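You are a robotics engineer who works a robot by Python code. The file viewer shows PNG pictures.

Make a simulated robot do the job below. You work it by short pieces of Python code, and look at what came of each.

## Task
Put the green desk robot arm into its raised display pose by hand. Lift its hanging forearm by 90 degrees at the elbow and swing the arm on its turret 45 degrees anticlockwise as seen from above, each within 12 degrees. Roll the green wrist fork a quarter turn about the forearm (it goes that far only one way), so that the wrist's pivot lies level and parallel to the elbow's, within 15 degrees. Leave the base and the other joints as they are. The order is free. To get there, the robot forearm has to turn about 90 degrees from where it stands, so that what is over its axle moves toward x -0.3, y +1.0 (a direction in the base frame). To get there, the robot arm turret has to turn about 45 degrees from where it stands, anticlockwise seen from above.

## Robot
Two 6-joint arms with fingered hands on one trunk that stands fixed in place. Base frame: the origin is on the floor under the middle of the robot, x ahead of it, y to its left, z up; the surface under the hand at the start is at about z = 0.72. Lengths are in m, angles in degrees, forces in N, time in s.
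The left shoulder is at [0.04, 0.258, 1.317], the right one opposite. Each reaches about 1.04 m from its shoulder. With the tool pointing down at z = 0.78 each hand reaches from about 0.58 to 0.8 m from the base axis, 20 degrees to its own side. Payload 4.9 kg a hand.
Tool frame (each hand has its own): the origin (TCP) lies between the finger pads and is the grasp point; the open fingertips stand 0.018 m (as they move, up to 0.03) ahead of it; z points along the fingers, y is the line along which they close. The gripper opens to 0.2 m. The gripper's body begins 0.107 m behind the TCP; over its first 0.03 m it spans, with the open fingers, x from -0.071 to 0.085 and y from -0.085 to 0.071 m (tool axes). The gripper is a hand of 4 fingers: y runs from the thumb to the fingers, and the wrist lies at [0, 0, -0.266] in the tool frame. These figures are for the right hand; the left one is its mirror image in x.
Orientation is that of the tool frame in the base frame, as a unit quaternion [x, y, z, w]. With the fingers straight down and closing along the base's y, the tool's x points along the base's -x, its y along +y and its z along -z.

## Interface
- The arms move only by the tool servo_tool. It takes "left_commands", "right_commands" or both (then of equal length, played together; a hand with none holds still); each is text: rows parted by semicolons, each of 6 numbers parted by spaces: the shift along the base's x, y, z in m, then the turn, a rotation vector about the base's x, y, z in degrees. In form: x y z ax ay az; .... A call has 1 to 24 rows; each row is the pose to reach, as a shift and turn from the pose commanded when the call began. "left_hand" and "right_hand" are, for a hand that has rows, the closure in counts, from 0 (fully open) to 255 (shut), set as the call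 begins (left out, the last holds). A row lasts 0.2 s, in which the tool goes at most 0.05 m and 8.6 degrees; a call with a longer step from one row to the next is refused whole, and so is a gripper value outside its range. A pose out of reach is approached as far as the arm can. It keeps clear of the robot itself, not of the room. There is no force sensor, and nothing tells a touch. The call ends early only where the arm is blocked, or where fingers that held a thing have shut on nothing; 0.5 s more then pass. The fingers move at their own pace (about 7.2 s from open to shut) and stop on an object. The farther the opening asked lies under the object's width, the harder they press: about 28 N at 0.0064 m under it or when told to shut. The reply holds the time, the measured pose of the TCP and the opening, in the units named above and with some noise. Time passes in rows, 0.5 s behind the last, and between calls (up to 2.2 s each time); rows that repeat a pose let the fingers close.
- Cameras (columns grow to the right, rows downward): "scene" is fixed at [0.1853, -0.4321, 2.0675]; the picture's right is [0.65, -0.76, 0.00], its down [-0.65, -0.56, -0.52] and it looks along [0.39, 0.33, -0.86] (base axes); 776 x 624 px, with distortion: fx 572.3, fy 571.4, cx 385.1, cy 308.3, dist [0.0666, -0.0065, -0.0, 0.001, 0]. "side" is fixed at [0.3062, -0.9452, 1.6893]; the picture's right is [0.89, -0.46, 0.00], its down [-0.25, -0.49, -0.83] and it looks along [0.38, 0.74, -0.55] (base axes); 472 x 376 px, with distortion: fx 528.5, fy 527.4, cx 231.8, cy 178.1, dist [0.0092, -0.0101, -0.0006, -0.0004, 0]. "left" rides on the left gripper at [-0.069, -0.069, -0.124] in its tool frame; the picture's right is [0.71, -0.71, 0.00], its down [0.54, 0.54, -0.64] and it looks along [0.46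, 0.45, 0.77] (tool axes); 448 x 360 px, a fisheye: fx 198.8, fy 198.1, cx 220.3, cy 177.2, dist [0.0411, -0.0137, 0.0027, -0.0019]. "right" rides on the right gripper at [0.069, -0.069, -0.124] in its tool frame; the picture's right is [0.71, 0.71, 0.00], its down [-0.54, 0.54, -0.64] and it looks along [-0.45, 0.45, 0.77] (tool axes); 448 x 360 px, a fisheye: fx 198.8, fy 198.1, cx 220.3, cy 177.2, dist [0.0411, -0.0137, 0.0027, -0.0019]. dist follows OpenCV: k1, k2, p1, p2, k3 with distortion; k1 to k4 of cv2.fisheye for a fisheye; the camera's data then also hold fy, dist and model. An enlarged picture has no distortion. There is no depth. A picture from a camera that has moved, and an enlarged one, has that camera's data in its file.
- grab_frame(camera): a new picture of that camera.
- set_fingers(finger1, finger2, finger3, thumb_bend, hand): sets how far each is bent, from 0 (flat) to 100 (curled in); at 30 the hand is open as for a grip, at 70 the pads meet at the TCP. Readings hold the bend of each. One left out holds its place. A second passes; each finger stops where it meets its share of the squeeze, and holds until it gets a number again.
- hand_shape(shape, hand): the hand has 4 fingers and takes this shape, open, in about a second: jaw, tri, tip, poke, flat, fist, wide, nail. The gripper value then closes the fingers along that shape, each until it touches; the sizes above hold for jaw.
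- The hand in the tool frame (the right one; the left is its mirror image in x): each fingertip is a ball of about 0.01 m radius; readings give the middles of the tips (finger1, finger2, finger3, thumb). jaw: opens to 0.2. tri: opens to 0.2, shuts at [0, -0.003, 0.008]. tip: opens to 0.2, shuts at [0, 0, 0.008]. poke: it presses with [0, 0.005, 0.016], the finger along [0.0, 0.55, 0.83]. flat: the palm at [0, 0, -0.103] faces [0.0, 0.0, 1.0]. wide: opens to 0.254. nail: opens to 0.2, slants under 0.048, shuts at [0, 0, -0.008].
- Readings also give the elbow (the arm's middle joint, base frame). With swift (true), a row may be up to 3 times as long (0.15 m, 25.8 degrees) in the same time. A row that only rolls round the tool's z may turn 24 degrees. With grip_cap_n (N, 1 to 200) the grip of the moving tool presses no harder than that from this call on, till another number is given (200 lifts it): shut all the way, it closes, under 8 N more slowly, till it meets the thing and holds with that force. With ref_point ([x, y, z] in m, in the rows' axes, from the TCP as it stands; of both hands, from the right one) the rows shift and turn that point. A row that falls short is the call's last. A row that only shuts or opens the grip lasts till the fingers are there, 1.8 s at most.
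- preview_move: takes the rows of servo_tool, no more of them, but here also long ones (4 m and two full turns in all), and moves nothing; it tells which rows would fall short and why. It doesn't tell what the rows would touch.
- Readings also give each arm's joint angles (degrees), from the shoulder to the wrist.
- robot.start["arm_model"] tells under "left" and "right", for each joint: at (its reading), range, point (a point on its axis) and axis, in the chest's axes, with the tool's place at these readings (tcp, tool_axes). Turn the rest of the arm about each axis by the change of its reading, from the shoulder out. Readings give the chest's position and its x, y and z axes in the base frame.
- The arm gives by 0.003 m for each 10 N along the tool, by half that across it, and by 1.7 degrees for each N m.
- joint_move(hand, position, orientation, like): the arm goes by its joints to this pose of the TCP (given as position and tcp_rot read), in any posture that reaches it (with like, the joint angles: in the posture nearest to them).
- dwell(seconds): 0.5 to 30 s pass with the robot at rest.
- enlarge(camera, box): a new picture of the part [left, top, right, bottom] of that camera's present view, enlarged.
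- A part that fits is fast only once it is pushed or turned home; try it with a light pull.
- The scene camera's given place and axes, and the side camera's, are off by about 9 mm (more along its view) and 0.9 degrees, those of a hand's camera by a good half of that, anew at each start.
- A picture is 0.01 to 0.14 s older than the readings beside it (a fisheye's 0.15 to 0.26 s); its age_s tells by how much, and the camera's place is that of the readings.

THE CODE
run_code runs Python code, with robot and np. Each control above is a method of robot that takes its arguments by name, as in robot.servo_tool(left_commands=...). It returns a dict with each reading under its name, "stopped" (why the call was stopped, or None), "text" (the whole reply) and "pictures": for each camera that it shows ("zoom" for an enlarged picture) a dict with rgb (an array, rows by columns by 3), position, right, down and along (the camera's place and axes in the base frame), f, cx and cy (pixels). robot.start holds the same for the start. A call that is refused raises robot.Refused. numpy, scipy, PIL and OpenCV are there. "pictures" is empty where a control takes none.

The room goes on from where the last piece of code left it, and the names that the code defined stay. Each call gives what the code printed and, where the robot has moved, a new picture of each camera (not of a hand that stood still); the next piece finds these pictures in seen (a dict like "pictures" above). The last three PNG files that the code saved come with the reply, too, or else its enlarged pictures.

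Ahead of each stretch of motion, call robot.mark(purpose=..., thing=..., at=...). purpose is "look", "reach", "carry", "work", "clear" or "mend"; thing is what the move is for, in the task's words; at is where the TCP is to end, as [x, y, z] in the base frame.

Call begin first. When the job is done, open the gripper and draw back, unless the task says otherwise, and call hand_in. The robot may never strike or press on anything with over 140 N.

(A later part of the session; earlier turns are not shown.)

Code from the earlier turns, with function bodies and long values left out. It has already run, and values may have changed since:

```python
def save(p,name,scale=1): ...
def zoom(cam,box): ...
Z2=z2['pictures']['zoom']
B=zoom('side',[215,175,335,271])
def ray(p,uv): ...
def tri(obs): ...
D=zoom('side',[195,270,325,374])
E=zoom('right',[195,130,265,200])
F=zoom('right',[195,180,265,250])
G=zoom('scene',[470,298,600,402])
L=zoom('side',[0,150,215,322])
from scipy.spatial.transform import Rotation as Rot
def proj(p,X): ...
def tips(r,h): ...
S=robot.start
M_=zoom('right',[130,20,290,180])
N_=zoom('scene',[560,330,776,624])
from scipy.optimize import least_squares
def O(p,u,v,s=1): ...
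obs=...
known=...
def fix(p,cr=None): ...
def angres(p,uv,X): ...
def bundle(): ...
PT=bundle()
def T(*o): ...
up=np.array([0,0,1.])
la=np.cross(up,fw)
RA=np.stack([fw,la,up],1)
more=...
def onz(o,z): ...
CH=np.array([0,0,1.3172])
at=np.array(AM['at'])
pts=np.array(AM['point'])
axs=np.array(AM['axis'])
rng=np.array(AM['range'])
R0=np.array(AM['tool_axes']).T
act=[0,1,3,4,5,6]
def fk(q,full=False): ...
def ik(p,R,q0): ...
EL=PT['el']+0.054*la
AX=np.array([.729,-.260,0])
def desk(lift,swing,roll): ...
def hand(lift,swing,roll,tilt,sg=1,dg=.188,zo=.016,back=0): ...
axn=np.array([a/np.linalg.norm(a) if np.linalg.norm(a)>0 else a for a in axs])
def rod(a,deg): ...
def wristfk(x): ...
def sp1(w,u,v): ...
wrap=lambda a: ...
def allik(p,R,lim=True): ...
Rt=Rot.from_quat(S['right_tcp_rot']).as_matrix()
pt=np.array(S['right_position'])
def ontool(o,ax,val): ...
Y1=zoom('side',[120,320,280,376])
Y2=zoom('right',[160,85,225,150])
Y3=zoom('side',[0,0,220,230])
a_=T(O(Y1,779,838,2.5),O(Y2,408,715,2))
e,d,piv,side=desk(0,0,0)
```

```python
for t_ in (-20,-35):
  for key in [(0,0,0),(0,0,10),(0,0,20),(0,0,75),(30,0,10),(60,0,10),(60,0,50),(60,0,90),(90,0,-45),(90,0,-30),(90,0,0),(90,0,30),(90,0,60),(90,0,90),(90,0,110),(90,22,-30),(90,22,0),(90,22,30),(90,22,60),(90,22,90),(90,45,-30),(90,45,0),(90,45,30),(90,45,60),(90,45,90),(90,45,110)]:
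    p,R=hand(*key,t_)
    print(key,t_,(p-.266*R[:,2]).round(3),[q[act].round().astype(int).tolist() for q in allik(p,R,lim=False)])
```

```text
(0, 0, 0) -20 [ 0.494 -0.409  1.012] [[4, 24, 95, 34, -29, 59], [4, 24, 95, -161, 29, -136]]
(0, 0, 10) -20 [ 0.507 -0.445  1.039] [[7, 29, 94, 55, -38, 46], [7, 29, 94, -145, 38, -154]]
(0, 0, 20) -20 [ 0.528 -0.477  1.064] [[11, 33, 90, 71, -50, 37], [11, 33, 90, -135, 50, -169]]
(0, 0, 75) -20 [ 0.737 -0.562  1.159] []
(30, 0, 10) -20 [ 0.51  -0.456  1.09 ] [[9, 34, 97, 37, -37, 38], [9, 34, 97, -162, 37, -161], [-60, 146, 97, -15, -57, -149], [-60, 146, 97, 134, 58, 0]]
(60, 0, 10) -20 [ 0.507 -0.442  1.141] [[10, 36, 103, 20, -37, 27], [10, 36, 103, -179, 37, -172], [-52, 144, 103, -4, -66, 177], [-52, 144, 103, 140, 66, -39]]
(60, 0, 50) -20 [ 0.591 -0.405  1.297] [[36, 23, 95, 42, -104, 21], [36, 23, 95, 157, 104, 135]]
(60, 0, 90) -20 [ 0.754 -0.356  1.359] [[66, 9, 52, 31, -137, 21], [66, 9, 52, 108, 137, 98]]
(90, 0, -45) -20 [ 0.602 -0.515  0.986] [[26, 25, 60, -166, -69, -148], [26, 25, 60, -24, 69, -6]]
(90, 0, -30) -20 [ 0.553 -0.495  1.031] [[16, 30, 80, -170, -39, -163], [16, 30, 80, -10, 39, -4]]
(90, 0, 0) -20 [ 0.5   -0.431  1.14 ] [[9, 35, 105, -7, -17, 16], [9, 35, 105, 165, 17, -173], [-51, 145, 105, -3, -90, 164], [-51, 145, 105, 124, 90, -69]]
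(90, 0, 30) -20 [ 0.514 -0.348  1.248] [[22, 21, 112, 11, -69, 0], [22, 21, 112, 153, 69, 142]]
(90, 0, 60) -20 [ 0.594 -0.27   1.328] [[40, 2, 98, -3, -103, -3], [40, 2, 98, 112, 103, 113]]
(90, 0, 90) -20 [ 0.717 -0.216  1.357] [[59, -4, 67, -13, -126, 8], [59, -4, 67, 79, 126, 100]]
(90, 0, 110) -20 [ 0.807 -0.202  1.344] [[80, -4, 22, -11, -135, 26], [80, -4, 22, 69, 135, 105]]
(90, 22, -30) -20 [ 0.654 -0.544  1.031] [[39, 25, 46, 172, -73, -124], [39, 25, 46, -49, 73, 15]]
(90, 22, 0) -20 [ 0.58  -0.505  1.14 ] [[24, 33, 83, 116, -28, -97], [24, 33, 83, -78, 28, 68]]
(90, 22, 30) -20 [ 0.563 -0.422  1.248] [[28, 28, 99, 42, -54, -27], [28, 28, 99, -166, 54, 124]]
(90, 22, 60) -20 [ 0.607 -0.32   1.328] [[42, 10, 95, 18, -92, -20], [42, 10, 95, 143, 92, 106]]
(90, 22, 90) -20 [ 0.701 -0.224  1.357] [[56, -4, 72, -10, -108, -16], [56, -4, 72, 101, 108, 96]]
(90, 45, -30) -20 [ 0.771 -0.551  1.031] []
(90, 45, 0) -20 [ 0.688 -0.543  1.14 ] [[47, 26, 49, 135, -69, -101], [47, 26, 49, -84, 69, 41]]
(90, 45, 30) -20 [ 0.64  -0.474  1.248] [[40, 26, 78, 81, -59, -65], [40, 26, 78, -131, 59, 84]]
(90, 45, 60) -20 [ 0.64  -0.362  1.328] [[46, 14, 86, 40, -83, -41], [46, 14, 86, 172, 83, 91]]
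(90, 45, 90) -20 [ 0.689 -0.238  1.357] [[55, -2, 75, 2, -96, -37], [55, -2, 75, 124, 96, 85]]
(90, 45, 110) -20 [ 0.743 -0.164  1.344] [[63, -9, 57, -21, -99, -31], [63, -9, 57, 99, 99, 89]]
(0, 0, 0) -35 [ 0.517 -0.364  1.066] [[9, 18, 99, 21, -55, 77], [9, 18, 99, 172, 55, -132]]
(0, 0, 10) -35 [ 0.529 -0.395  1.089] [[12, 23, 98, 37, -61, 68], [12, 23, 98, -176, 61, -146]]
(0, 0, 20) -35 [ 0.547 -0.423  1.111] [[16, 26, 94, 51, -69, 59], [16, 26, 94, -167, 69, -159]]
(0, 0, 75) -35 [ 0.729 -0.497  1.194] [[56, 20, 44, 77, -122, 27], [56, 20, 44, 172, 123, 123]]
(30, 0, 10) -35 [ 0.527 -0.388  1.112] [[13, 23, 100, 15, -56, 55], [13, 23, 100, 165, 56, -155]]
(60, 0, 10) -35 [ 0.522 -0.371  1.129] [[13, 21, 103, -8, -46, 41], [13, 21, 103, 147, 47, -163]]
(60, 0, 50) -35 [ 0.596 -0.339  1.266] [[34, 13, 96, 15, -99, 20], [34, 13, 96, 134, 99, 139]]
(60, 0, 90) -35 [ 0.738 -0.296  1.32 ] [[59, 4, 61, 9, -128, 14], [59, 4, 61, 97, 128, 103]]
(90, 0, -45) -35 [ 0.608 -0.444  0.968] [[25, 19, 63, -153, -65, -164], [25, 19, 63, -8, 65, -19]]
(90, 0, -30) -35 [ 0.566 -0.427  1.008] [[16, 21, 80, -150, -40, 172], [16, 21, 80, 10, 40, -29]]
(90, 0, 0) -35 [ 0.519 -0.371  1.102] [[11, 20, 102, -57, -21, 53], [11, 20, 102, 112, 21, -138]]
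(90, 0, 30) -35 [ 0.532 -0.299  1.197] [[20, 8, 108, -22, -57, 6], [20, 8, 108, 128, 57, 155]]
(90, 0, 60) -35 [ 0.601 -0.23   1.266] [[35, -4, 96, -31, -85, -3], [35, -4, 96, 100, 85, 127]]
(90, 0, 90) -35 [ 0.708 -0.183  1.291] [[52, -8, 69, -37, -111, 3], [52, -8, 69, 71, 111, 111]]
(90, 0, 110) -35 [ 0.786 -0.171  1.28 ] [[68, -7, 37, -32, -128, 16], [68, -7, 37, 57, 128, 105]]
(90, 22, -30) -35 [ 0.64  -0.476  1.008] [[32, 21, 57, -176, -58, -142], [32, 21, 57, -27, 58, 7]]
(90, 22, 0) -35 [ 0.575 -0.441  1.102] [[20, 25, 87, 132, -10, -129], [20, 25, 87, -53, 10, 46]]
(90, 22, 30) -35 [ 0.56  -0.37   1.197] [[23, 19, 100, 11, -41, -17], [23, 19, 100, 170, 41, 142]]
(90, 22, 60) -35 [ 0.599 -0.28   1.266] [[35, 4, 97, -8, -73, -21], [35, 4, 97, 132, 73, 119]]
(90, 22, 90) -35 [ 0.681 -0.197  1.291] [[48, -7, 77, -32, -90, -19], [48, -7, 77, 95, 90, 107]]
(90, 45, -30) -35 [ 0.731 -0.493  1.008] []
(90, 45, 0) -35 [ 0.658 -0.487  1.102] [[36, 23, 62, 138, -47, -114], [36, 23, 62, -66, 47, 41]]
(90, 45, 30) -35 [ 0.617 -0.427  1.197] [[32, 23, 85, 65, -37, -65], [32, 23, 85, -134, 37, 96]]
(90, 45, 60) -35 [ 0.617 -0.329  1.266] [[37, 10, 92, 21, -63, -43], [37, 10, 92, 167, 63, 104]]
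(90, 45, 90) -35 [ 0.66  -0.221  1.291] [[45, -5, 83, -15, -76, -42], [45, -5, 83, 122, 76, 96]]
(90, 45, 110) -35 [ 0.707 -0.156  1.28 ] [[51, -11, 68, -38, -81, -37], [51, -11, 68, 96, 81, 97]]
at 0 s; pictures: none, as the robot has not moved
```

```python
pg,Rg=hand(0,0,12,-30)
robot.mark(purpose='reach',thing='green wrist fork',at=[round(float(v),3) for v in pg])
r=robot.set_fingers(finger1=100,finger2=53,thumb_bend=55,hand='right')
print(r['text'])
```

```text
clock: 1.3
left_position: [0.3276, 0.3636, 1.2905]
left_tcp_rot: [0.0, 1.0, 0.0, 0.0]
left_finger_gap: 0.1999
left_shape: jaw
left_bend: [30.0, 30.0, 30.0, 30.0]
left_fingertips: [[-0.1093, 0.0, 0.0079], [0.0003, 0.1101, 0.0083], [0.1108, -0.0003, 0.0082], [-0.0001, -0.1098, 0.0078]]
left_joint angles: [24.0, 133.7, 0.0, 129.4, -73.5, 102.7, -94.6]
left_elbow: [-0.0352, 0.5275, 1.5649]
right_position: [0.3878, -0.4412, 1.2908]
right_tcp_rot: [0.206, 0.978, 0.001, 0.0]
right_finger_gap: 0.0651
right_shape: fingers
right_bend: [51.0, 47.0, 30.0, 55.0]
right_fingertips: [[0.0541, -0.0006, 0.0131], [-0.0008, 0.065, 0.0136], [-0.109, -0.0003, 0.008], [0.0001, -0.0583, 0.0134]]
right_joint angles: [17.1, 124.7, 0.0, 117.0, -87.7, 110.8, 99.8]
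right_elbow: [0.0113, -0.566, 1.5282]
chest position: [0.0004, 0.0007, 1.3172]
chest axes: [[1.0, 0.0, 0.0], [0.0, 1.0, 0.0], [0.0, 0.0, 1.0]]
at 1 s; pictures: scene, right, side
```

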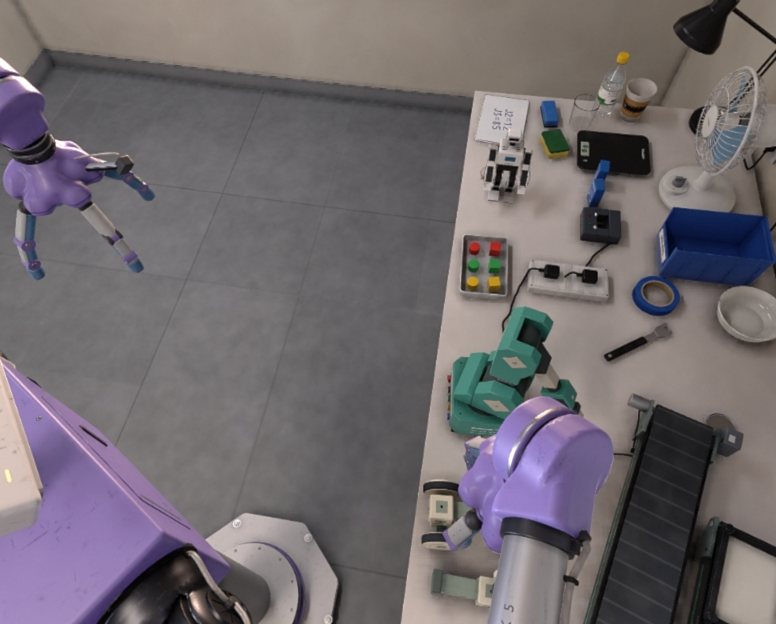

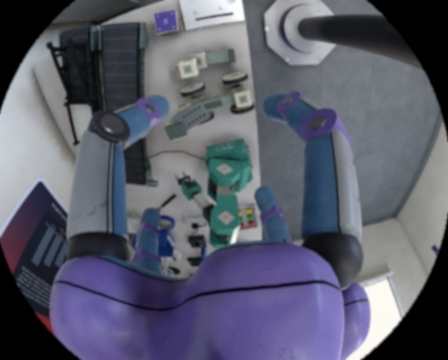

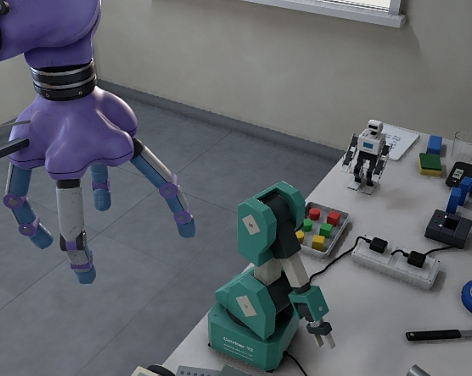

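```python
def show(r):
    for k in ('clock','stopped','right_position','right_tcp_rot','right_finger_gap','right_bend','right_fingertips','right_joint angles'):
        if k in r: print(k,r[k])
r=robot.grab_frame(camera='side');show(r)
Y4=zoom('side',[0,120,220,320]);Y4['cam']='side';save(Y4,'y4.png',2.5)
print(pg,Rg.T)
for pp in ([.58,-.42,1.2],[.60,-.44,1.15],[.55,-.44,1.22]):
    qs=allik(np.array(pp),Rg);print(pp,[q.round() for q in qs])
    for q in qs:
        if q[1]<90 and q[5]<0:
            for s in np.linspace(0,1,9):
                p,R,P=fk(at+(q-at)*s,True);print('   ',p.round(3),R[:,2].round(2),'elbow',P[3].round(2))
```

```text
stopped None
[ 0.7504 -0.3961  0.9414] [[ 0.3236  0.6878  0.6498]
 [ 0.4063 -0.7212  0.561 ]
 [ 0.8545  0.0824 -0.5129]]
[0.58, -0.42, 1.2] []
[0.6, -0.44, 1.15] []
[0.55, -0.44, 1.22] []
at 1 s; pictures: y4.png
```

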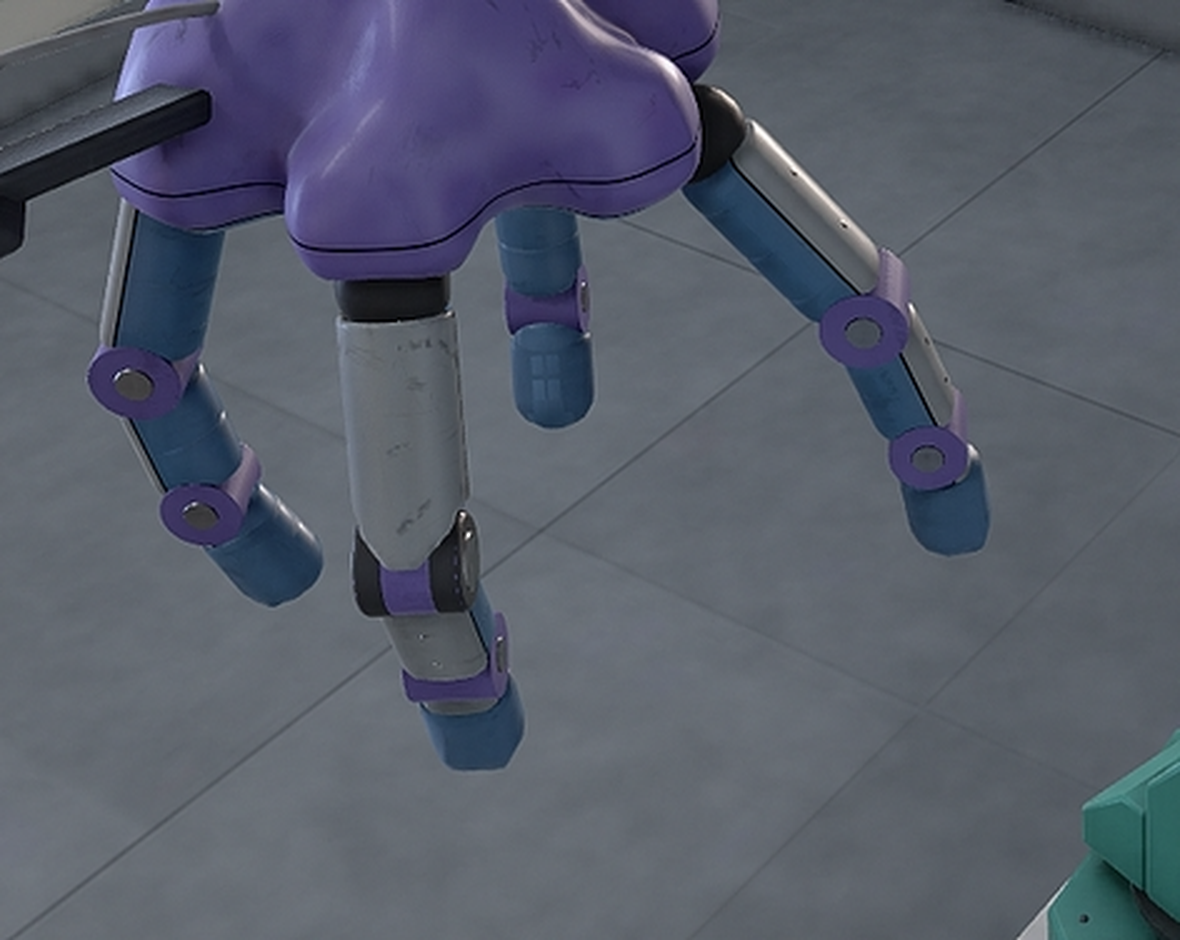

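```python
qg=[q for q in allik(pg,Rg) if q[5]<0][0];print(qg.round())
for pp in ([.66,-.41,1.05],[.64,-.43,1.1],[.66,-.47,1.15],[.62,-.46,1.13],[.60,-.44,1.15],[.68,-.52,1.15],[.7,-.55,1.2]):
    q,e=ik(np.array(pp),Rg,qg);print(pp,q.round(),round(e,4))
    if e<1e-3:
        for s in np.linspace(0,1,9)[1:]:
            p,R,P=fk(at+(q-at)*s,True);print('   ',p.round(3),R[:,2].round(2),'elbow',P[3].round(2))
```

```text
[ 10.  26.   0.  96.  45. -55.  61.]
[0.66, -0.41, 1.05] [ -2.  56.   0. 119.  52. -56.  89.] 0.0
    [ 0.442 -0.358  1.269] [ 0.14  0.37 -0.92] elbow [ 0.03 -0.59  1.48]
    [ 0.493 -0.285  1.289] [ 0.28  0.69 -0.67] elbow [ 0.05 -0.61  1.43]
    [ 0.547 -0.25   1.335] [ 0.44  0.84 -0.32] elbow [ 0.06 -0.63  1.38]
    [ 0.604 -0.268  1.372] [0.63 0.77 0.  ] elbow [ 0.07 -0.63  1.32]
    [ 0.659 -0.325  1.365] [0.82 0.55 0.16] elbow [ 0.08 -0.63  1.27]
    [ 0.695 -0.388  1.296] [0.96 0.28 0.08] elbow [ 0.08 -0.62  1.21]
    [ 0.698 -0.422  1.18 ] [ 0.98  0.1  -0.18] elbow [ 0.07 -0.59  1.16]
    [ 0.66 -0.41  1.05] [ 0.85  0.08 -0.51] elbow [ 0.07 -0.57  1.11]
[0.64, -0.43, 1.1] [-12.  90.   0. 122.  47. -38. 116.] 0.0063
[0.66, -0.47, 1.15] [ -4.  90.   0. 116.  65. -40.  99.] 0.0108
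[0.62, -0.46, 1.13] [ -7.  90.   0. 121.  58. -44. 109.] 0.0385
[0.6, -0.44, 1.15] [ -3.  90.   0. 126.  60. -52. 114.] 0.0468
[0.68, -0.52, 1.15] [ -4.  90.   0. 108.  76. -35.  84.] 0.0069
[0.7, -0.55, 1.2] [ 11.  78.   0. 102.  86. -52.  72.] 0.0
    [ 0.442 -0.359  1.3  ] [ 0.16  0.39 -0.91] elbow [ 0.02 -0.58  1.5 ]
    [ 0.499 -0.297  1.354] [ 0.34  0.7  -0.63] elbow [ 0.03 -0.6   1.47]
    [ 0.56  -0.287  1.433] [ 0.52  0.82 -0.25] elbow [ 0.04 -0.61  1.43]
    [ 0.621 -0.337  1.494] [0.71 0.7  0.09] elbow [ 0.05 -0.62  1.4 ]
    [ 0.677 -0.427  1.501] [0.88 0.42 0.22] elbow [ 0.06 -0.63  1.36]
    [ 0.715 -0.515  1.438] [0.98 0.14 0.11] elbow [ 0.07 -0.63  1.32]
    [ 0.725 -0.562  1.325] [ 0.98  0.01 -0.19] elbow [ 0.08 -0.63  1.29]
    [ 0.7  -0.55  1.2 ] [ 0.85  0.08 -0.51] elbow [ 0.09 -0.62  1.25]
at 1 s; pictures: none, as the robot has not moved
```

```python
for n,o,y in [('pip',O(Y4,134,383,2.5),-.012),('dip',O(Y4,200,514,2.5),-.011),('tip',O(Y4,281,561,2.5),0),('pip3',O(Y4,862,332,2.5),-.012),('dip3',O(Y4,928,458,2.5),-.011)]:
    print(n,ontool(o,1,y))
```

```text
pip [ 0.0763 -0.012  -0.052 ]
dip [ 0.0698 -0.011  -0.0114]
tip [0.0576 0.     0.0137]
pip3 [-0.0928 -0.012  -0.0607]
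dip3 [-0.1066 -0.011  -0.0216]
at 1 s; pictures: none, as the robot has not moved
```

```python
DIRS=np.array([[1,0,0],[0,1,0],[-1,0,0],[0,-1,0.]])
def fchain(b):
    a=np.radians(np.array([36.6,19,7.6])+(b-30)/20*np.array([-18,-28,-33.6]));P=[np.array([.057,-.109])]
    for L_,t in zip((.060,.042,.0285),a):P.append(P[-1]+L_*np.array([np.sin(t),np.cos(t)]))
    return np.array(P)
def spheres(bends):
    out=[];lab=[]
    for i,b in enumerate(bends):
        P=fchain(b) if np.isscalar(b) else np.array(b)
        for k in range(3):
            for s in np.linspace(0,1,5)[1:]:
                q=P[k]+(P[k+1]-P[k])*s;out.append([*(DIRS[i]*q[0]+up*q[1]),.0125 if k==0 else .0105]);lab.append(f'f{i+1}l{k}')
        out.append([*(DIRS[i]*.05-up*.122),.025]);lab.append(f'base{i+1}')
    out+=[[0,0,-.15,.05],[.075,-.075,-.134,.02],[0,0,-.2,.042],[0,0,-.266,.085]];lab+=['palm','cam','neck','wrist']
    return np.array(out),lab
def boxes(lift,swing,roll):
    e,d,piv,side=desk(lift,swing,roll);_,_,n,s0=desk(lift,swing,0);l=-s0;f_=np.cross(l,up)
    Ra=np.stack([f_,l,up],1);Rf=np.stack([d,l,n],1);Rk=np.stack([d,-side,piv],1)
    R45=Ra@Rot.from_euler('y',45,degrees=True).as_matrix()
    Bx={}
    def add(nm,R,lo,hi,o=e):Bx[nm]=(o+R@((np.array(lo)+hi)/2),R,(np.array(hi)-lo)/2)
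    add('house1',Ra,[-.04,-.054,-.025],[.04,.054,.025]);add('house2',Ra,[-.04,-.054,-.09],[.022,.054,.04]);add('house3',R45,[-.015,-.054,-.012],[.052,.054,.012]);add('house4',R45,[-.013,-.054,0],[.013,.054,.045])
    add('upper',Ra,[-.021,-.022,-.2],[.021,.022,0])
    add('sh1',Ra,[-.05,-.058,-.27],[.022,.058,-.156]);add('sh2',Ra,[-.09,-.058,-.27],[.053,.058,-.187]);add('sh3',R45,[-.022,-.058,0],[.022,.058,.053],e-up*.2087)
    add('black',Rf,[0,-.021,-.019],[.085,.021,.019]);add('grey',Rf,[.085,-.0135,-.0135],[.162,.0135,.0135])
    add('fork',Rk,[.162,-.019,-.0255],[.215,.019,.0255]);add('tool',Rk,[.215,-.012,-.024],[.285,.012,.024])
    Rb=Rot.from_euler('z',35.6,degrees=True).as_matrix()
    add('base',Rb,[-.085,-.085,.71],[.085,.085,.813],AX)
    Ry=Rot.from_euler('z',36,degrees=True).as_matrix()
    add('toytop',Ry,[-.03,-.03,.7],[.03,.03,.968],np.array([.551,-.495,0]))
    add('toyplate',Rot.from_euler('z',51,degrees=True).as_matrix(),[-.036,-.055,.7],[.036,.055,.958],np.array([.50,-.475,0]))
    add('table',np.eye(3),[.3,-1.5,0],[1.6,0,.72],np.zeros(3))
    return Bx
def clear(p,R,bends,state,n=4,skip=()):
    Sx,lab=spheres(bends);C_=Sx[:,:3]@R.T+p;res={}
    for nm,(c,Rb,h) in boxes(*state).items():
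        q=np.abs((C_-c)@Rb)-h;dd=np.linalg.norm(np.maximum(q,0),axis=1)+np.minimum(q.max(1),0)-Sx[:,3]
        for l_,v in zip(lab,dd):
            k=(l_[:2] if l_[0]=='f' else l_,nm)
            if k in skip: continue
            res[k]=min(res.get(k,9),v)
    return [(k[0]+'-'+k[1],round(float(v),3)) for k,v in sorted(res.items(),key=lambda kv:kv[1])[:n]]
print([ (b,fchain(b)[-1].round(4)) for b in (47,51,53,55,58,60,70,100)])
for ro in (0,8,15,22):
    for t_ in (-22,-28,-34):
        p,R=hand(0,0,ro,t_,dg=.185,zo=.011);print(ro,t_,clear(p,R,[100,53,30,54],(0,0,0),7))
for pp in ([.66,-.45,1.07],[.68,-.48,1.09],[.68,-.50,1.08]):
    q,e=ik(np.array(pp),Rg,qg);print(pp,q.round(),round(e,4))
    for s in np.linspace(.6,1,6):
        p,R=fk(at+(q-at)*s);print('   ',p.round(3),clear(p,R,[80,53,30,54],(0,0,0),3))
```

```text
[(47, array([0.0651, 0.0154])), (51, array([0.0544, 0.0147])), (53, array([0.0492, 0.014 ])), (55, array([0.0439, 0.0131])), (58, array([0.0363, 0.0112])), (60, array([0.0312, 0.0097])), (70, array([ 0.0078, -0.001 ])), (100, array([-0.0377, -0.057 ]))]
0 -22 [('wrist-toyplate', -0.019), ('f4-sh3', -0.013), ('f4-sh2', -0.004), ('f4-sh1', -0.001), ('wrist-toytop', 0.007), ('f4-fork', 0.011), ('f2-fork', 0.013)]
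0 -28 [('f4-sh3', -0.016), ('f4-sh1', -0.005), ('f4-sh2', -0.002), ('wrist-toyplate', 0.008), ('f4-fork', 0.011), ('f2-fork', 0.013), ('f4-upper', 0.013)]
0 -34 [('f4-sh3', -0.015), ('f4-sh1', -0.008), ('f4-sh2', -0.001), ('cam-house2', 0.004), ('base1-house3', 0.008), ('base1-house2', 0.008), ('f4-upper', 0.01)]
8 -22 [('f4-sh3', -0.006), ('f4-sh2', -0.002), ('wrist-toyplate', -0.002), ('wrist-toytop', 0.002), ('f4-sh1', 0.008), ('f4-fork', 0.01), ('f2-fork', 0.012)]
8 -28 [('f4-sh3', -0.006), ('f4-sh2', -0.0), ('f4-sh1', 0.004), ('f4-fork', 0.01), ('f2-fork', 0.012), ('f1-grey', 0.018), ('f4-upper', 0.021)]
8 -34 [('f4-sh3', -0.007), ('f4-sh1', -0.001), ('f4-sh2', 0.0), ('base1-house3', 0.008), ('f4-fork', 0.01), ('f1-grey', 0.012), ('f2-fork', 0.012)]
15 -22 [('f4-sh3', -0.001), ('f4-sh2', 0.001), ('wrist-toytop', 0.008), ('f4-fork', 0.01), ('f2-fork', 0.011), ('wrist-toyplate', 0.016), ('f4-sh1', 0.018)]
15 -28 [('f4-sh3', -0.0), ('f4-sh2', 0.002), ('f4-fork', 0.01), ('f2-fork', 0.011), ('f4-sh1', 0.013), ('f1-grey', 0.017), ('base1-house3', 0.022)]
15 -34 [('f4-sh3', -0.0), ('f4-sh2', 0.003), ('base1-house3', 0.007), ('f4-sh1', 0.008), ('f4-fork', 0.01), ('f1-grey', 0.011), ('f2-fork', 0.011)]
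22 -22 [('f4-sh3', 0.004), ('f4-sh2', 0.005), ('f4-fork', 0.008), ('f2-fork', 0.009), ('f3-tool', 0.019), ('f1-grey', 0.021), ('f1-fork', 0.022)]
22 -28 [('f4-sh3', 0.004), ('f4-sh2', 0.006), ('f4-fork', 0.008), ('f2-fork', 0.009), ('f1-grey', 0.015), ('f1-fork', 0.02), ('base1-house3', 0.021)]
22 -34 [('f4-sh3', 0.004), ('f4-sh2', 0.006), ('base1-house3', 0.007), ('f4-fork', 0.008), ('f2-fork', 0.009), ('f1-grey', 0.009), ('base1-house1', 0.011)]
[0.66, -0.45, 1.07] [ -6.  73.   0. 117.  55. -44.  94.] 0.0
    [ 0.638 -0.302  1.354] [('f4-house2', 0.164), ('f4-house4', 0.168), ('f4-house1', 0.179)]
    [ 0.669 -0.342  1.332] [('f4-house4', 0.139), ('f4-house2', 0.14), ('f4-house1', 0.155)]
    [ 0.69  -0.384  1.289] [('f4-house4', 0.103), ('f4-house2', 0.104), ('f4-house1', 0.115)]
    [ 0.697 -0.42   1.226] [('f4-house4', 0.071), ('f4-house2', 0.072), ('f4-house1', 0.073)]
    [ 0.687 -0.443  1.15 ] [('f4-house4', 0.057), ('f4-house1', 0.058), ('f4-house3', 0.073)]
    [ 0.66 -0.45  1.07] [('f3-toytop', 0.039), ('f3-toyplate', 0.07), ('f4-house3', 0.072)]
[0.68, -0.48, 1.09] [ -1.  71.   0. 112.  63. -46.  85.] 0.0
    [ 0.654 -0.336  1.395] [('f4-house4', 0.195), ('f4-house2', 0.196), ('f4-house1', 0.21)]
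    [ 0.686 -0.383  1.371] [('f4-house4', 0.174), ('f4-house2', 0.175), ('f4-house1', 0.185)]
    [ 0.707 -0.429  1.323] [('f4-house4', 0.147), ('f4-house2', 0.148), ('f4-house1', 0.153)]
    [ 0.715 -0.464  1.255] [('f4-house1', 0.118), ('f4-house4', 0.119), ('f4-house2', 0.121)]
    [ 0.706 -0.482  1.174] [('f4-house4', 0.092), ('f4-house1', 0.092), ('f4-house2', 0.107)]
    [ 0.68 -0.48  1.09] [('f3-toytop', 0.079), ('f4-house3', 0.089), ('f4-house1', 0.093)]
[0.68, -0.5, 1.08] [ -4.  75.   0. 109.  64. -40.  83.] 0.0
    [ 0.654 -0.339  1.383] [('f4-house4', 0.188), ('f4-house2', 0.189), ('f4-house1', 0.202)]
    [ 0.686 -0.387  1.36 ] [('f4-house4', 0.167), ('f4-house2', 0.168), ('f4-house1', 0.177)]
    [ 0.708 -0.434  1.312] [('f4-house4', 0.143), ('f4-house2', 0.144), ('f4-house1', 0.149)]
    [ 0.716 -0.473  1.245] [('f4-house1', 0.119), ('f4-house4', 0.119), ('f4-house2', 0.124)]
    [ 0.706 -0.496  1.164] [('f4-house4', 0.105), ('f4-house1', 0.106), ('f4-house3', 0.118)]
    [ 0.68 -0.5   1.08] [('f3-toytop', 0.085), ('f4-toytop', 0.093), ('f4-toyplate', 0.107)]
at 1 s; pictures: none, as the robot has not moved
```

```python
pg,Rg=hand(0,0,15,-27,dg=.185,zo=.011)
pp=np.array([.68,-.455,1.065]);q,e=ik(pp,Rg,qg);print(q.round(),e)
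for s in np.linspace(.7,1,7):
    p,R=fk(at+(q-at)*s);print('   ',p.round(3),clear(p,R,[80,53,30,50],(0,0,0),2))
if e<1e-3 and q[1]<75:
    r=robot.joint_move(hand='right',position=pp.tolist(),orientation=Rot.from_matrix(Rg).as_quat().tolist(),like=q.tolist());show(r)
```

```text
[ -1.  65.   0. 111.  66. -45.  76.] 1.2396227882461099e-13
    [ 0.694 -0.399  1.352] [('f4-house4', 0.154), ('f4-house2', 0.155)]
    [ 0.707 -0.425  1.317] [('f4-house4', 0.134), ('f4-house2', 0.135)]
    [ 0.715 -0.447  1.274] [('f4-house4', 0.113), ('f4-house2', 0.114)]
    [ 0.716 -0.461  1.225] [('f4-house1', 0.089), ('f4-house4', 0.09)]
    [ 0.711 -0.468  1.172] [('f4-house4', 0.074), ('f4-house1', 0.074)]
    [ 0.699 -0.465  1.118] [('f4-house3', 0.068), ('f4-house1', 0.071)]
    [ 0.68  -0.455  1.065] [('f3-toytop', 0.053), ('f4-house3', 0.068)]
clock 7.3
stopped None
right_position [0.6805, -0.4556, 1.0655]
right_tcp_rot [0.786, 0.365, 0.482, 0.128]
right_finger_gap 0.0702
right_bend [100.0, 53.0, 30.0, 55.0]
right_fingertips [[-0.0257, 0.0001, -0.0576], [0.0, 0.0523, 0.0094], [-0.109, -0.0003, 0.008], [-0.0011, -0.0479, 0.0075]]
right_joint angles [-1.0, 65.0, 0.0, 111.0, 65.4, -45.2, 76.3]
at 7 s; pictures: scene, right, side
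```

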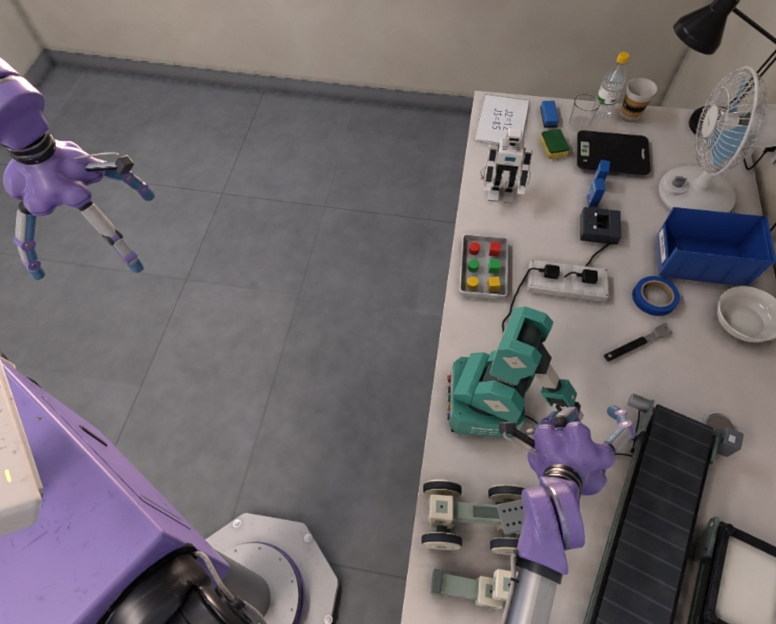

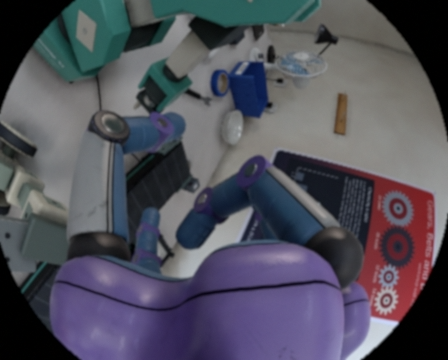

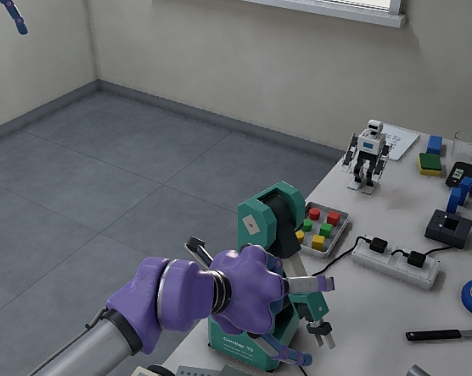

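```python
def zoom(cam,box):
    z=robot.enlarge(camera=cam,box=box)['pictures']['zoom'];z['cam']=cam;return z
r1=r
U1=zoom('right',[50,0,200,150]);save(U1,'u1.png',2.5)
U2=zoom('side',[170,226,350,376]);save(U2,'u2.png',2.5)
U3=zoom('scene',[490,360,650,490]);save(U3,'u3.png',1.5)
print(proj(fix(U1),np.array([PT[k] for k in ('sh','shb','sht','shf','shd','f_tin','f_ton','f_bon','f_bin')]))*2.5)
print(proj(fix(U1),tips(r,'right'))*2.5);print(proj(fix(U2),tips(r,'right'))*2.5);print(proj(fix(U3),tips(r,'right'))*1.5)
```

```text
[[ 639.3371  568.9049]
 [ 546.2491  399.5962]
 [ 692.1082  547.5647]
 [ 712.3161  699.8974]
 [ 596.709   584.8125]
 [ 965.6513  805.518 ]
 [1052.0665  916.3594]
 [1003.3923  976.0377]
 [ 926.7213  882.8138]]
[[1097.0146 1344.6179]
 [1273.7448 1209.6726]
 [ 980.1529 1285.6824]
 [1043.4039 1030.5727]]
[[672.6995 511.9014]
 [994.8321 379.5139]
 [866.5794 839.5893]
 [676.4614 415.676 ]]
[[663.5554 644.2533]
 [892.4002 383.6249]
 [798.2434 769.9288]
 [492.7863 428.8488]]
at 7 s; pictures: u1.png, u2.png, u3.png
```

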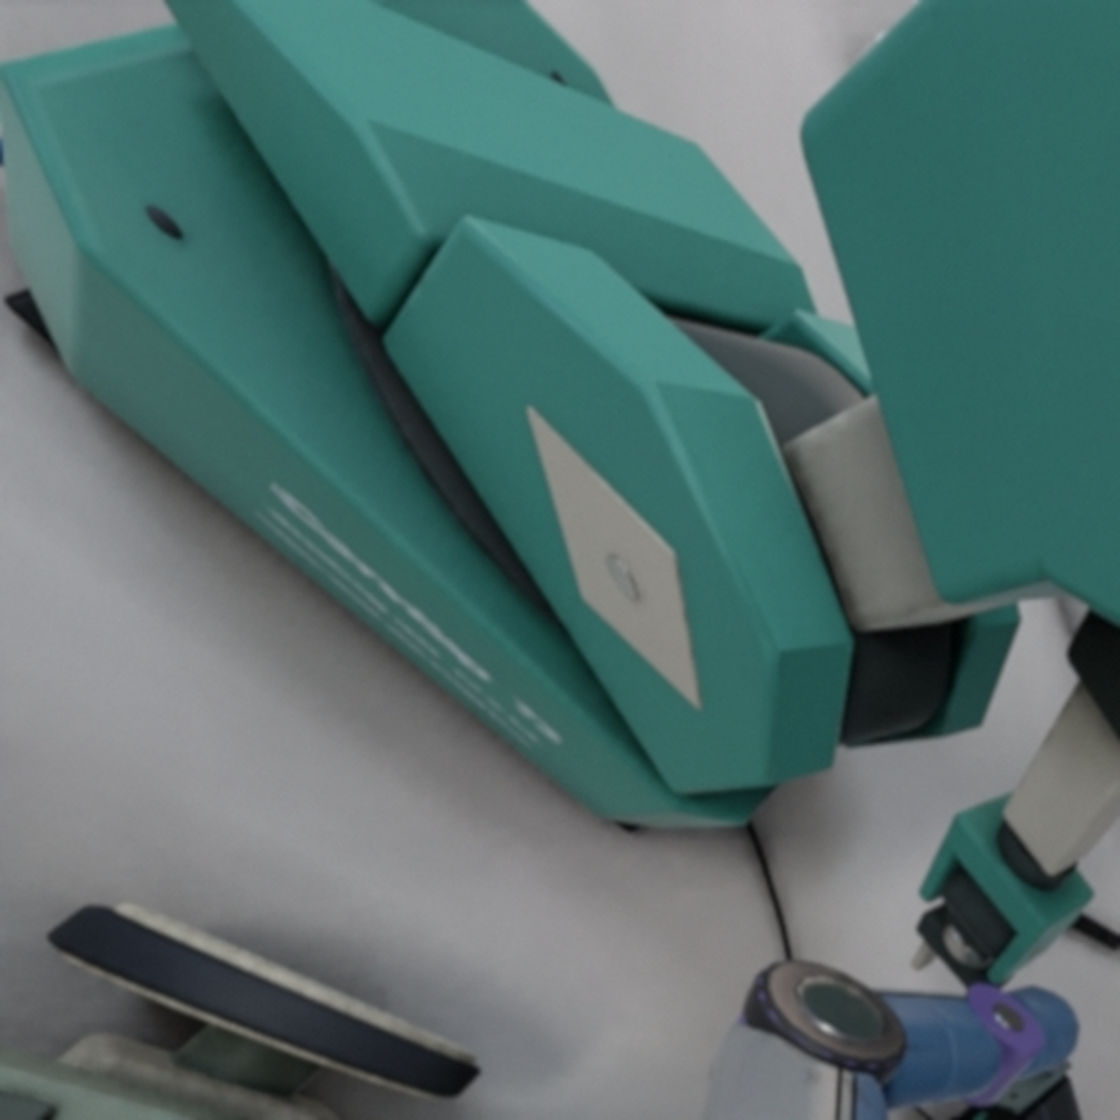

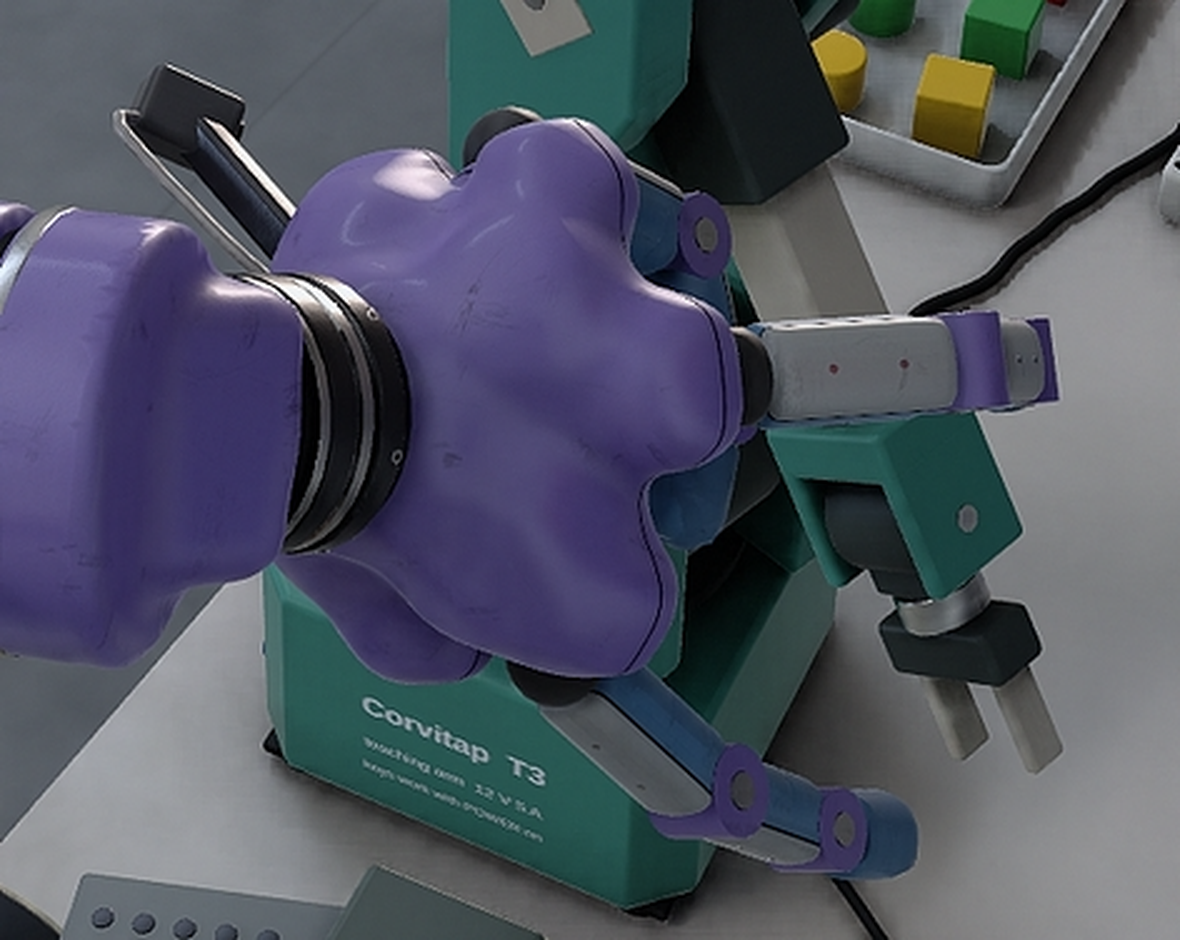

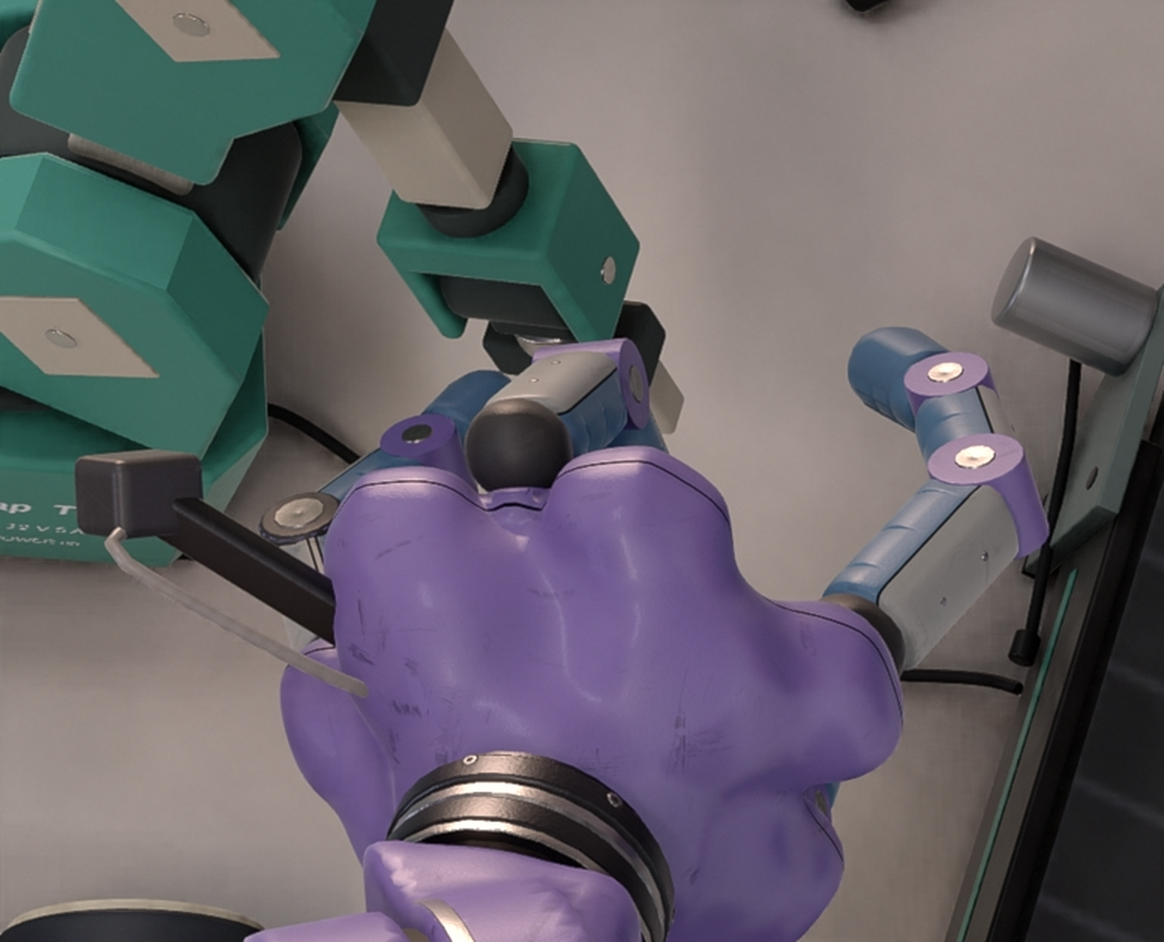

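```python
for k,(u,v) in {'sh':(623,577),'shb':(528,405),'sht':(674,552),'shf':(701,710),'shd':(582,598),'bs1':(164,221)}.items(): obs[k].append(O(U1,u,v,2.5))
for k,(u,v) in {'sh':(62,338),'sht':(78,298),'shf':(158,376),'shd':(45,373),'wr':(608,270),'el':(191,23)}.items(): obs[k].append(O(U3,u,v,1.5))
obs['f_tin']=more['f_tin']+[O(U1,958,815,2.5)]
T1=tips(r1,'right')
known+=[(T1[2],O(U2,878,836,2.5)),(T1[1],O(U3,890,372,1.5)),(T1[3],O(U3,490,412,1.5)),(T1[3],O(U1,1038,1025,2.5))]
old=dict(PT);PT.update(bundle())
for k in ('el','sh','wr','bs1','bs2'):print(k,PT[k],PT[k]-old[k],T(*obs[k])[1])
for X,(p,uv) in known[-4:]:
    e,n=angres(fix(p),uv,X);print(p['cam'],e*n)
for n,o in more.items(): PT[n]=T(*o)[0]
fw=(PT['shf']-PT['shb'])+(PT['elf']-PT['elb']);fw[2]=0;fw/=np.linalg.norm(fw);la=np.cross(up,fw);RA=np.stack([fw,la,up],1)
print('az',np.degrees(np.arctan2(fw[1],fw[0])))
v=PT['h_fb']+PT['h_ff']-PT['h_nb']-PT['h_nf'];print('az2',np.degrees(np.arctan2(v[1],v[0]))-90)
EL=PT['el']+.054*la
zb=PT['bs1'][2];b3=onz(O(D,548,489,2),zb);b2=onz(O(Z2,192,269),zb);AX=(b2+b3)/2;AX[2]=0;print(EL,AX,RA.T@(AX-EL))
e,d,piv,side=desk(0,0,0)
for n in list(more)[:8]+list(more)[16:19]+['wr']: print(n,np.array([d,piv,la])@(PT[n]-EL))
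for n,o in {'s_front_out':[O(D,520,322,2),O(U1,778,650,2.5)],'s_front_in':[O(D,586,277,2),O(U1,852,640,2.5),O(U3,268,303,1.5)],'s_top_in':[O(D,511,119,2),O(U3,192,210,1.5)]}.items():
    X,e=T(*o);print(n,RA.T@(X-EL),np.array([d,piv,la])@(X-EL),e)
Rt=Rot.from_quat(r1['right_tcp_rot']).as_matrix();pt=np.array(r1['right_position'])
print('cam box',Rt.T@(T(O(U2,188,112,2.5),O(U3,138,492,1.5))[0]-pt))
for n,o in [('th pip',O(U3,299,513,1.5)),('th dip',O(U3,416,434,1.5)),('f2 pip',O(U3,974,457,1.5)),('f2 dip',O(U3,945,371,1.5))]: print(n,ontool(o,0,.012))
print('f1 pip',ontool(O(U2,706,235,2.5),1,.012))
```

```text
scene [-0.0012 -0.0006 -0.0023] [-0.3823 -0.7239  0.7001]
side [ 0.0025 -0.0027  0.0039] [-0.6594  0.0572 -0.0754]
right [ 0.0013  0.0051 -0.007 ] [0.1947 0.4608 0.5214]
cost 31.196224420369663
el [ 0.6811 -0.3056  1.0871] [-0.0032 -0.0012 -0.0001] [0.0003, 0.0001, 0.0004, 0.0002]
sh [ 0.6741 -0.3073  0.8809] [-0.0056 -0.0018  0.0023] [0.0001, 0.0004, 0.0, 0.0002, 0.0003]
wr [ 0.7668 -0.4216  0.94  ] [-0.0052 -0.0011  0.0005] [0.0003, 0.0003, 0.0005, 0.0002]
bs1 [ 0.6336 -0.2473  0.8149] [-0.0058 -0.0018  0.0035] [0.0005, 0.0005, 0.0002, 0.0007, 0.0003]
bs2 [ 0.7368 -0.1739  0.8171] [-0.0062 -0.0026  0.0028] [0.0, 0.0]
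side [0.001  0.0002 0.0006]
scene [ 0.0011 -0.0012  0.0006]
scene [ 0.0002 -0.0021  0.0001]
right [ 0.0002 -0.0025  0.0012]
az -75.21231934863368
az2 -74.06640188479945
[ 0.7333 -0.2918  1.0871] [ 0.7229 -0.2625  0.    ] [-0.031  -0.0026 -1.0871]
f_tin [ 0.1607 -0.0251 -0.0206]
f_ton [ 0.162   0.0237 -0.0187]
f_tof [0.1614 0.0233 0.0184]
f_bof [0.2139 0.0236 0.0181]
f_bon [ 0.2134  0.0242 -0.0198]
f_bin [ 0.2144 -0.0268 -0.0187]
tip_o [ 0.2826  0.0134 -0.0047]
tip_i [ 0.2816 -0.0183 -0.006 ]
a_no [ 0.1468  0.0116 -0.0134]
a_fo [0.1468 0.0118 0.0108]
a_ni [ 0.1466 -0.0142 -0.0138]
wr [ 0.1974  0.0254 -0.0007]
s_front_out [ 0.0159 -0.0084 -0.2455] [ 0.2102 -0.1277 -0.0084] [0.0096, 0.0096]
s_front_in [ 0.0399 -0.0228 -0.1899] [ 0.1784 -0.0762 -0.0228] [0.0121, 0.0257, 0.0144]
s_top_in [ 0.0206 -0.0295 -0.156 ] [ 0.1396 -0.0726 -0.0295] [0.0002, 0.0002]
cam box [ 0.0777 -0.0758 -0.1427]
th pip [ 0.012  -0.0823 -0.0519]
th dip [ 0.012  -0.0594 -0.0194]
f2 pip [ 0.012   0.0801 -0.052 ]
f2 dip [ 0.012   0.0693 -0.0131]
f1 pip [ 0.0381  0.012  -0.0535]
at 7 s; pictures: none, as the robot has not moved
```

```python
az=np.radians(-74.9);fw=np.array([np.cos(az),np.sin(az),0]);la=np.cross(up,fw);RA=np.stack([fw,la,up],1)
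EL=PT['el']+.0525*la;AX=EL-.031*fw;AX[2]=0
e,d,piv,side=desk(0,0,0)
for n,o in {'s_front_out':[O(D,520,322,2),O(U1,770,782,2.5)],'s_front_in':[O(D,586,277,2),O(U1,835,765,2.5),O(U3,268,303,1.5)],'s_top_out':[O(D,443,168,2),O(U1,778,650,2.5)]}.items():
    X,e=T(*o);print(n,RA.T@(X-EL),np.array([d,piv,la])@(X-EL),e)
F1=[[.057,-.109],[.038,-.0535],[-.001,-.045],[-.026,-.058]]
F2=[[.057,-.109],[.080,-.052],[.069,-.013],[.0523,.0094]]
TH=[[.057,-.109],[.082,-.052],[.060,-.019],[.048,.0075]]
HB=[F1,F2,30,TH]
for ro in (15,20,25):
  for dg in (.18,.19):
    for sft in (0,.005):
        p,R=hand(0,0,ro,-26,dg=dg,zo=.003);p=p+sft*piv;print(ro,dg,sft,clear(p,R,HB,(0,0,0),6))
```

```text
s_front_out [ 0.052  -0.0564 -0.1903] [ 0.1858 -0.0665 -0.0564] [0.0014, 0.0014]
s_front_in [ 0.0519 -0.0294 -0.1921] [ 0.1871 -0.0677 -0.0294] [0.0003, 0.0001, 0.0003]
s_top_out [ 0.022  -0.0557 -0.1545] [ 0.1392 -0.0706 -0.0557] [0.0001, 0.0001]
15 0.18 0 [('f4-sh3', -0.005), ('f4-sh1', 0.005), ('f4-sh2', 0.005), ('f1-grey', 0.007), ('f4-fork', 0.011), ('f1-fork', 0.013)]
15 0.18 0.005 [('f4-sh3', -0.0), ('f4-fork', 0.006), ('f1-grey', 0.007), ('f4-sh1', 0.008), ('f4-sh2', 0.01), ('f1-fork', 0.013)]
15 0.19 0 [('f4-sh3', -0.007), ('f4-sh2', -0.0), ('f1-grey', 0.007), ('f4-sh1', 0.009), ('f1-fork', 0.01), ('f4-fork', 0.011)]
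15 0.19 0.005 [('f4-sh3', -0.002), ('f4-sh2', 0.003), ('f4-fork', 0.006), ('f1-grey', 0.007), ('f1-fork', 0.01), ('f4-sh1', 0.013)]
20 0.18 0 [('f4-sh3', 0.002), ('f1-grey', 0.006), ('f4-sh2', 0.007), ('f4-fork', 0.01), ('f1-fork', 0.012), ('f2-fork', 0.012)]
20 0.18 0.005 [('f4-fork', 0.005), ('f1-grey', 0.006), ('f4-sh3', 0.006), ('f4-sh2', 0.012), ('f1-fork', 0.012), ('f4-sh1', 0.015)]
20 0.19 0 [('f4-sh3', -0.0), ('f4-sh2', 0.003), ('f1-grey', 0.006), ('f1-fork', 0.009), ('f4-fork', 0.01), ('f2-fork', 0.012)]
20 0.19 0.005 [('f4-sh3', 0.005), ('f4-fork', 0.005), ('f1-grey', 0.006), ('f4-sh2', 0.007), ('f1-fork', 0.009), ('f2-fork', 0.017)]
25 0.18 0 [('f1-grey', 0.005), ('f4-sh3', 0.007), ('f4-sh2', 0.008), ('f4-fork', 0.009), ('f1-fork', 0.01), ('f2-fork', 0.011)]
25 0.18 0.005 [('f4-fork', 0.004), ('f1-grey', 0.006), ('f1-fork', 0.01), ('f4-sh3', 0.012), ('f4-sh2', 0.013), ('f2-fork', 0.015)]
25 0.19 0 [('f1-grey', 0.005), ('f4-sh3', 0.005), ('f4-sh2', 0.007), ('f1-fork', 0.008), ('f4-fork', 0.009), ('f2-fork', 0.011)]
25 0.19 0.005 [('f4-fork', 0.004), ('f1-grey', 0.006), ('f1-fork', 0.008), ('f4-sh3', 0.01), ('f4-sh2', 0.012), ('f2-fork', 0.015)]
at 7 s; pictures: none, as the robot has not moved
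```

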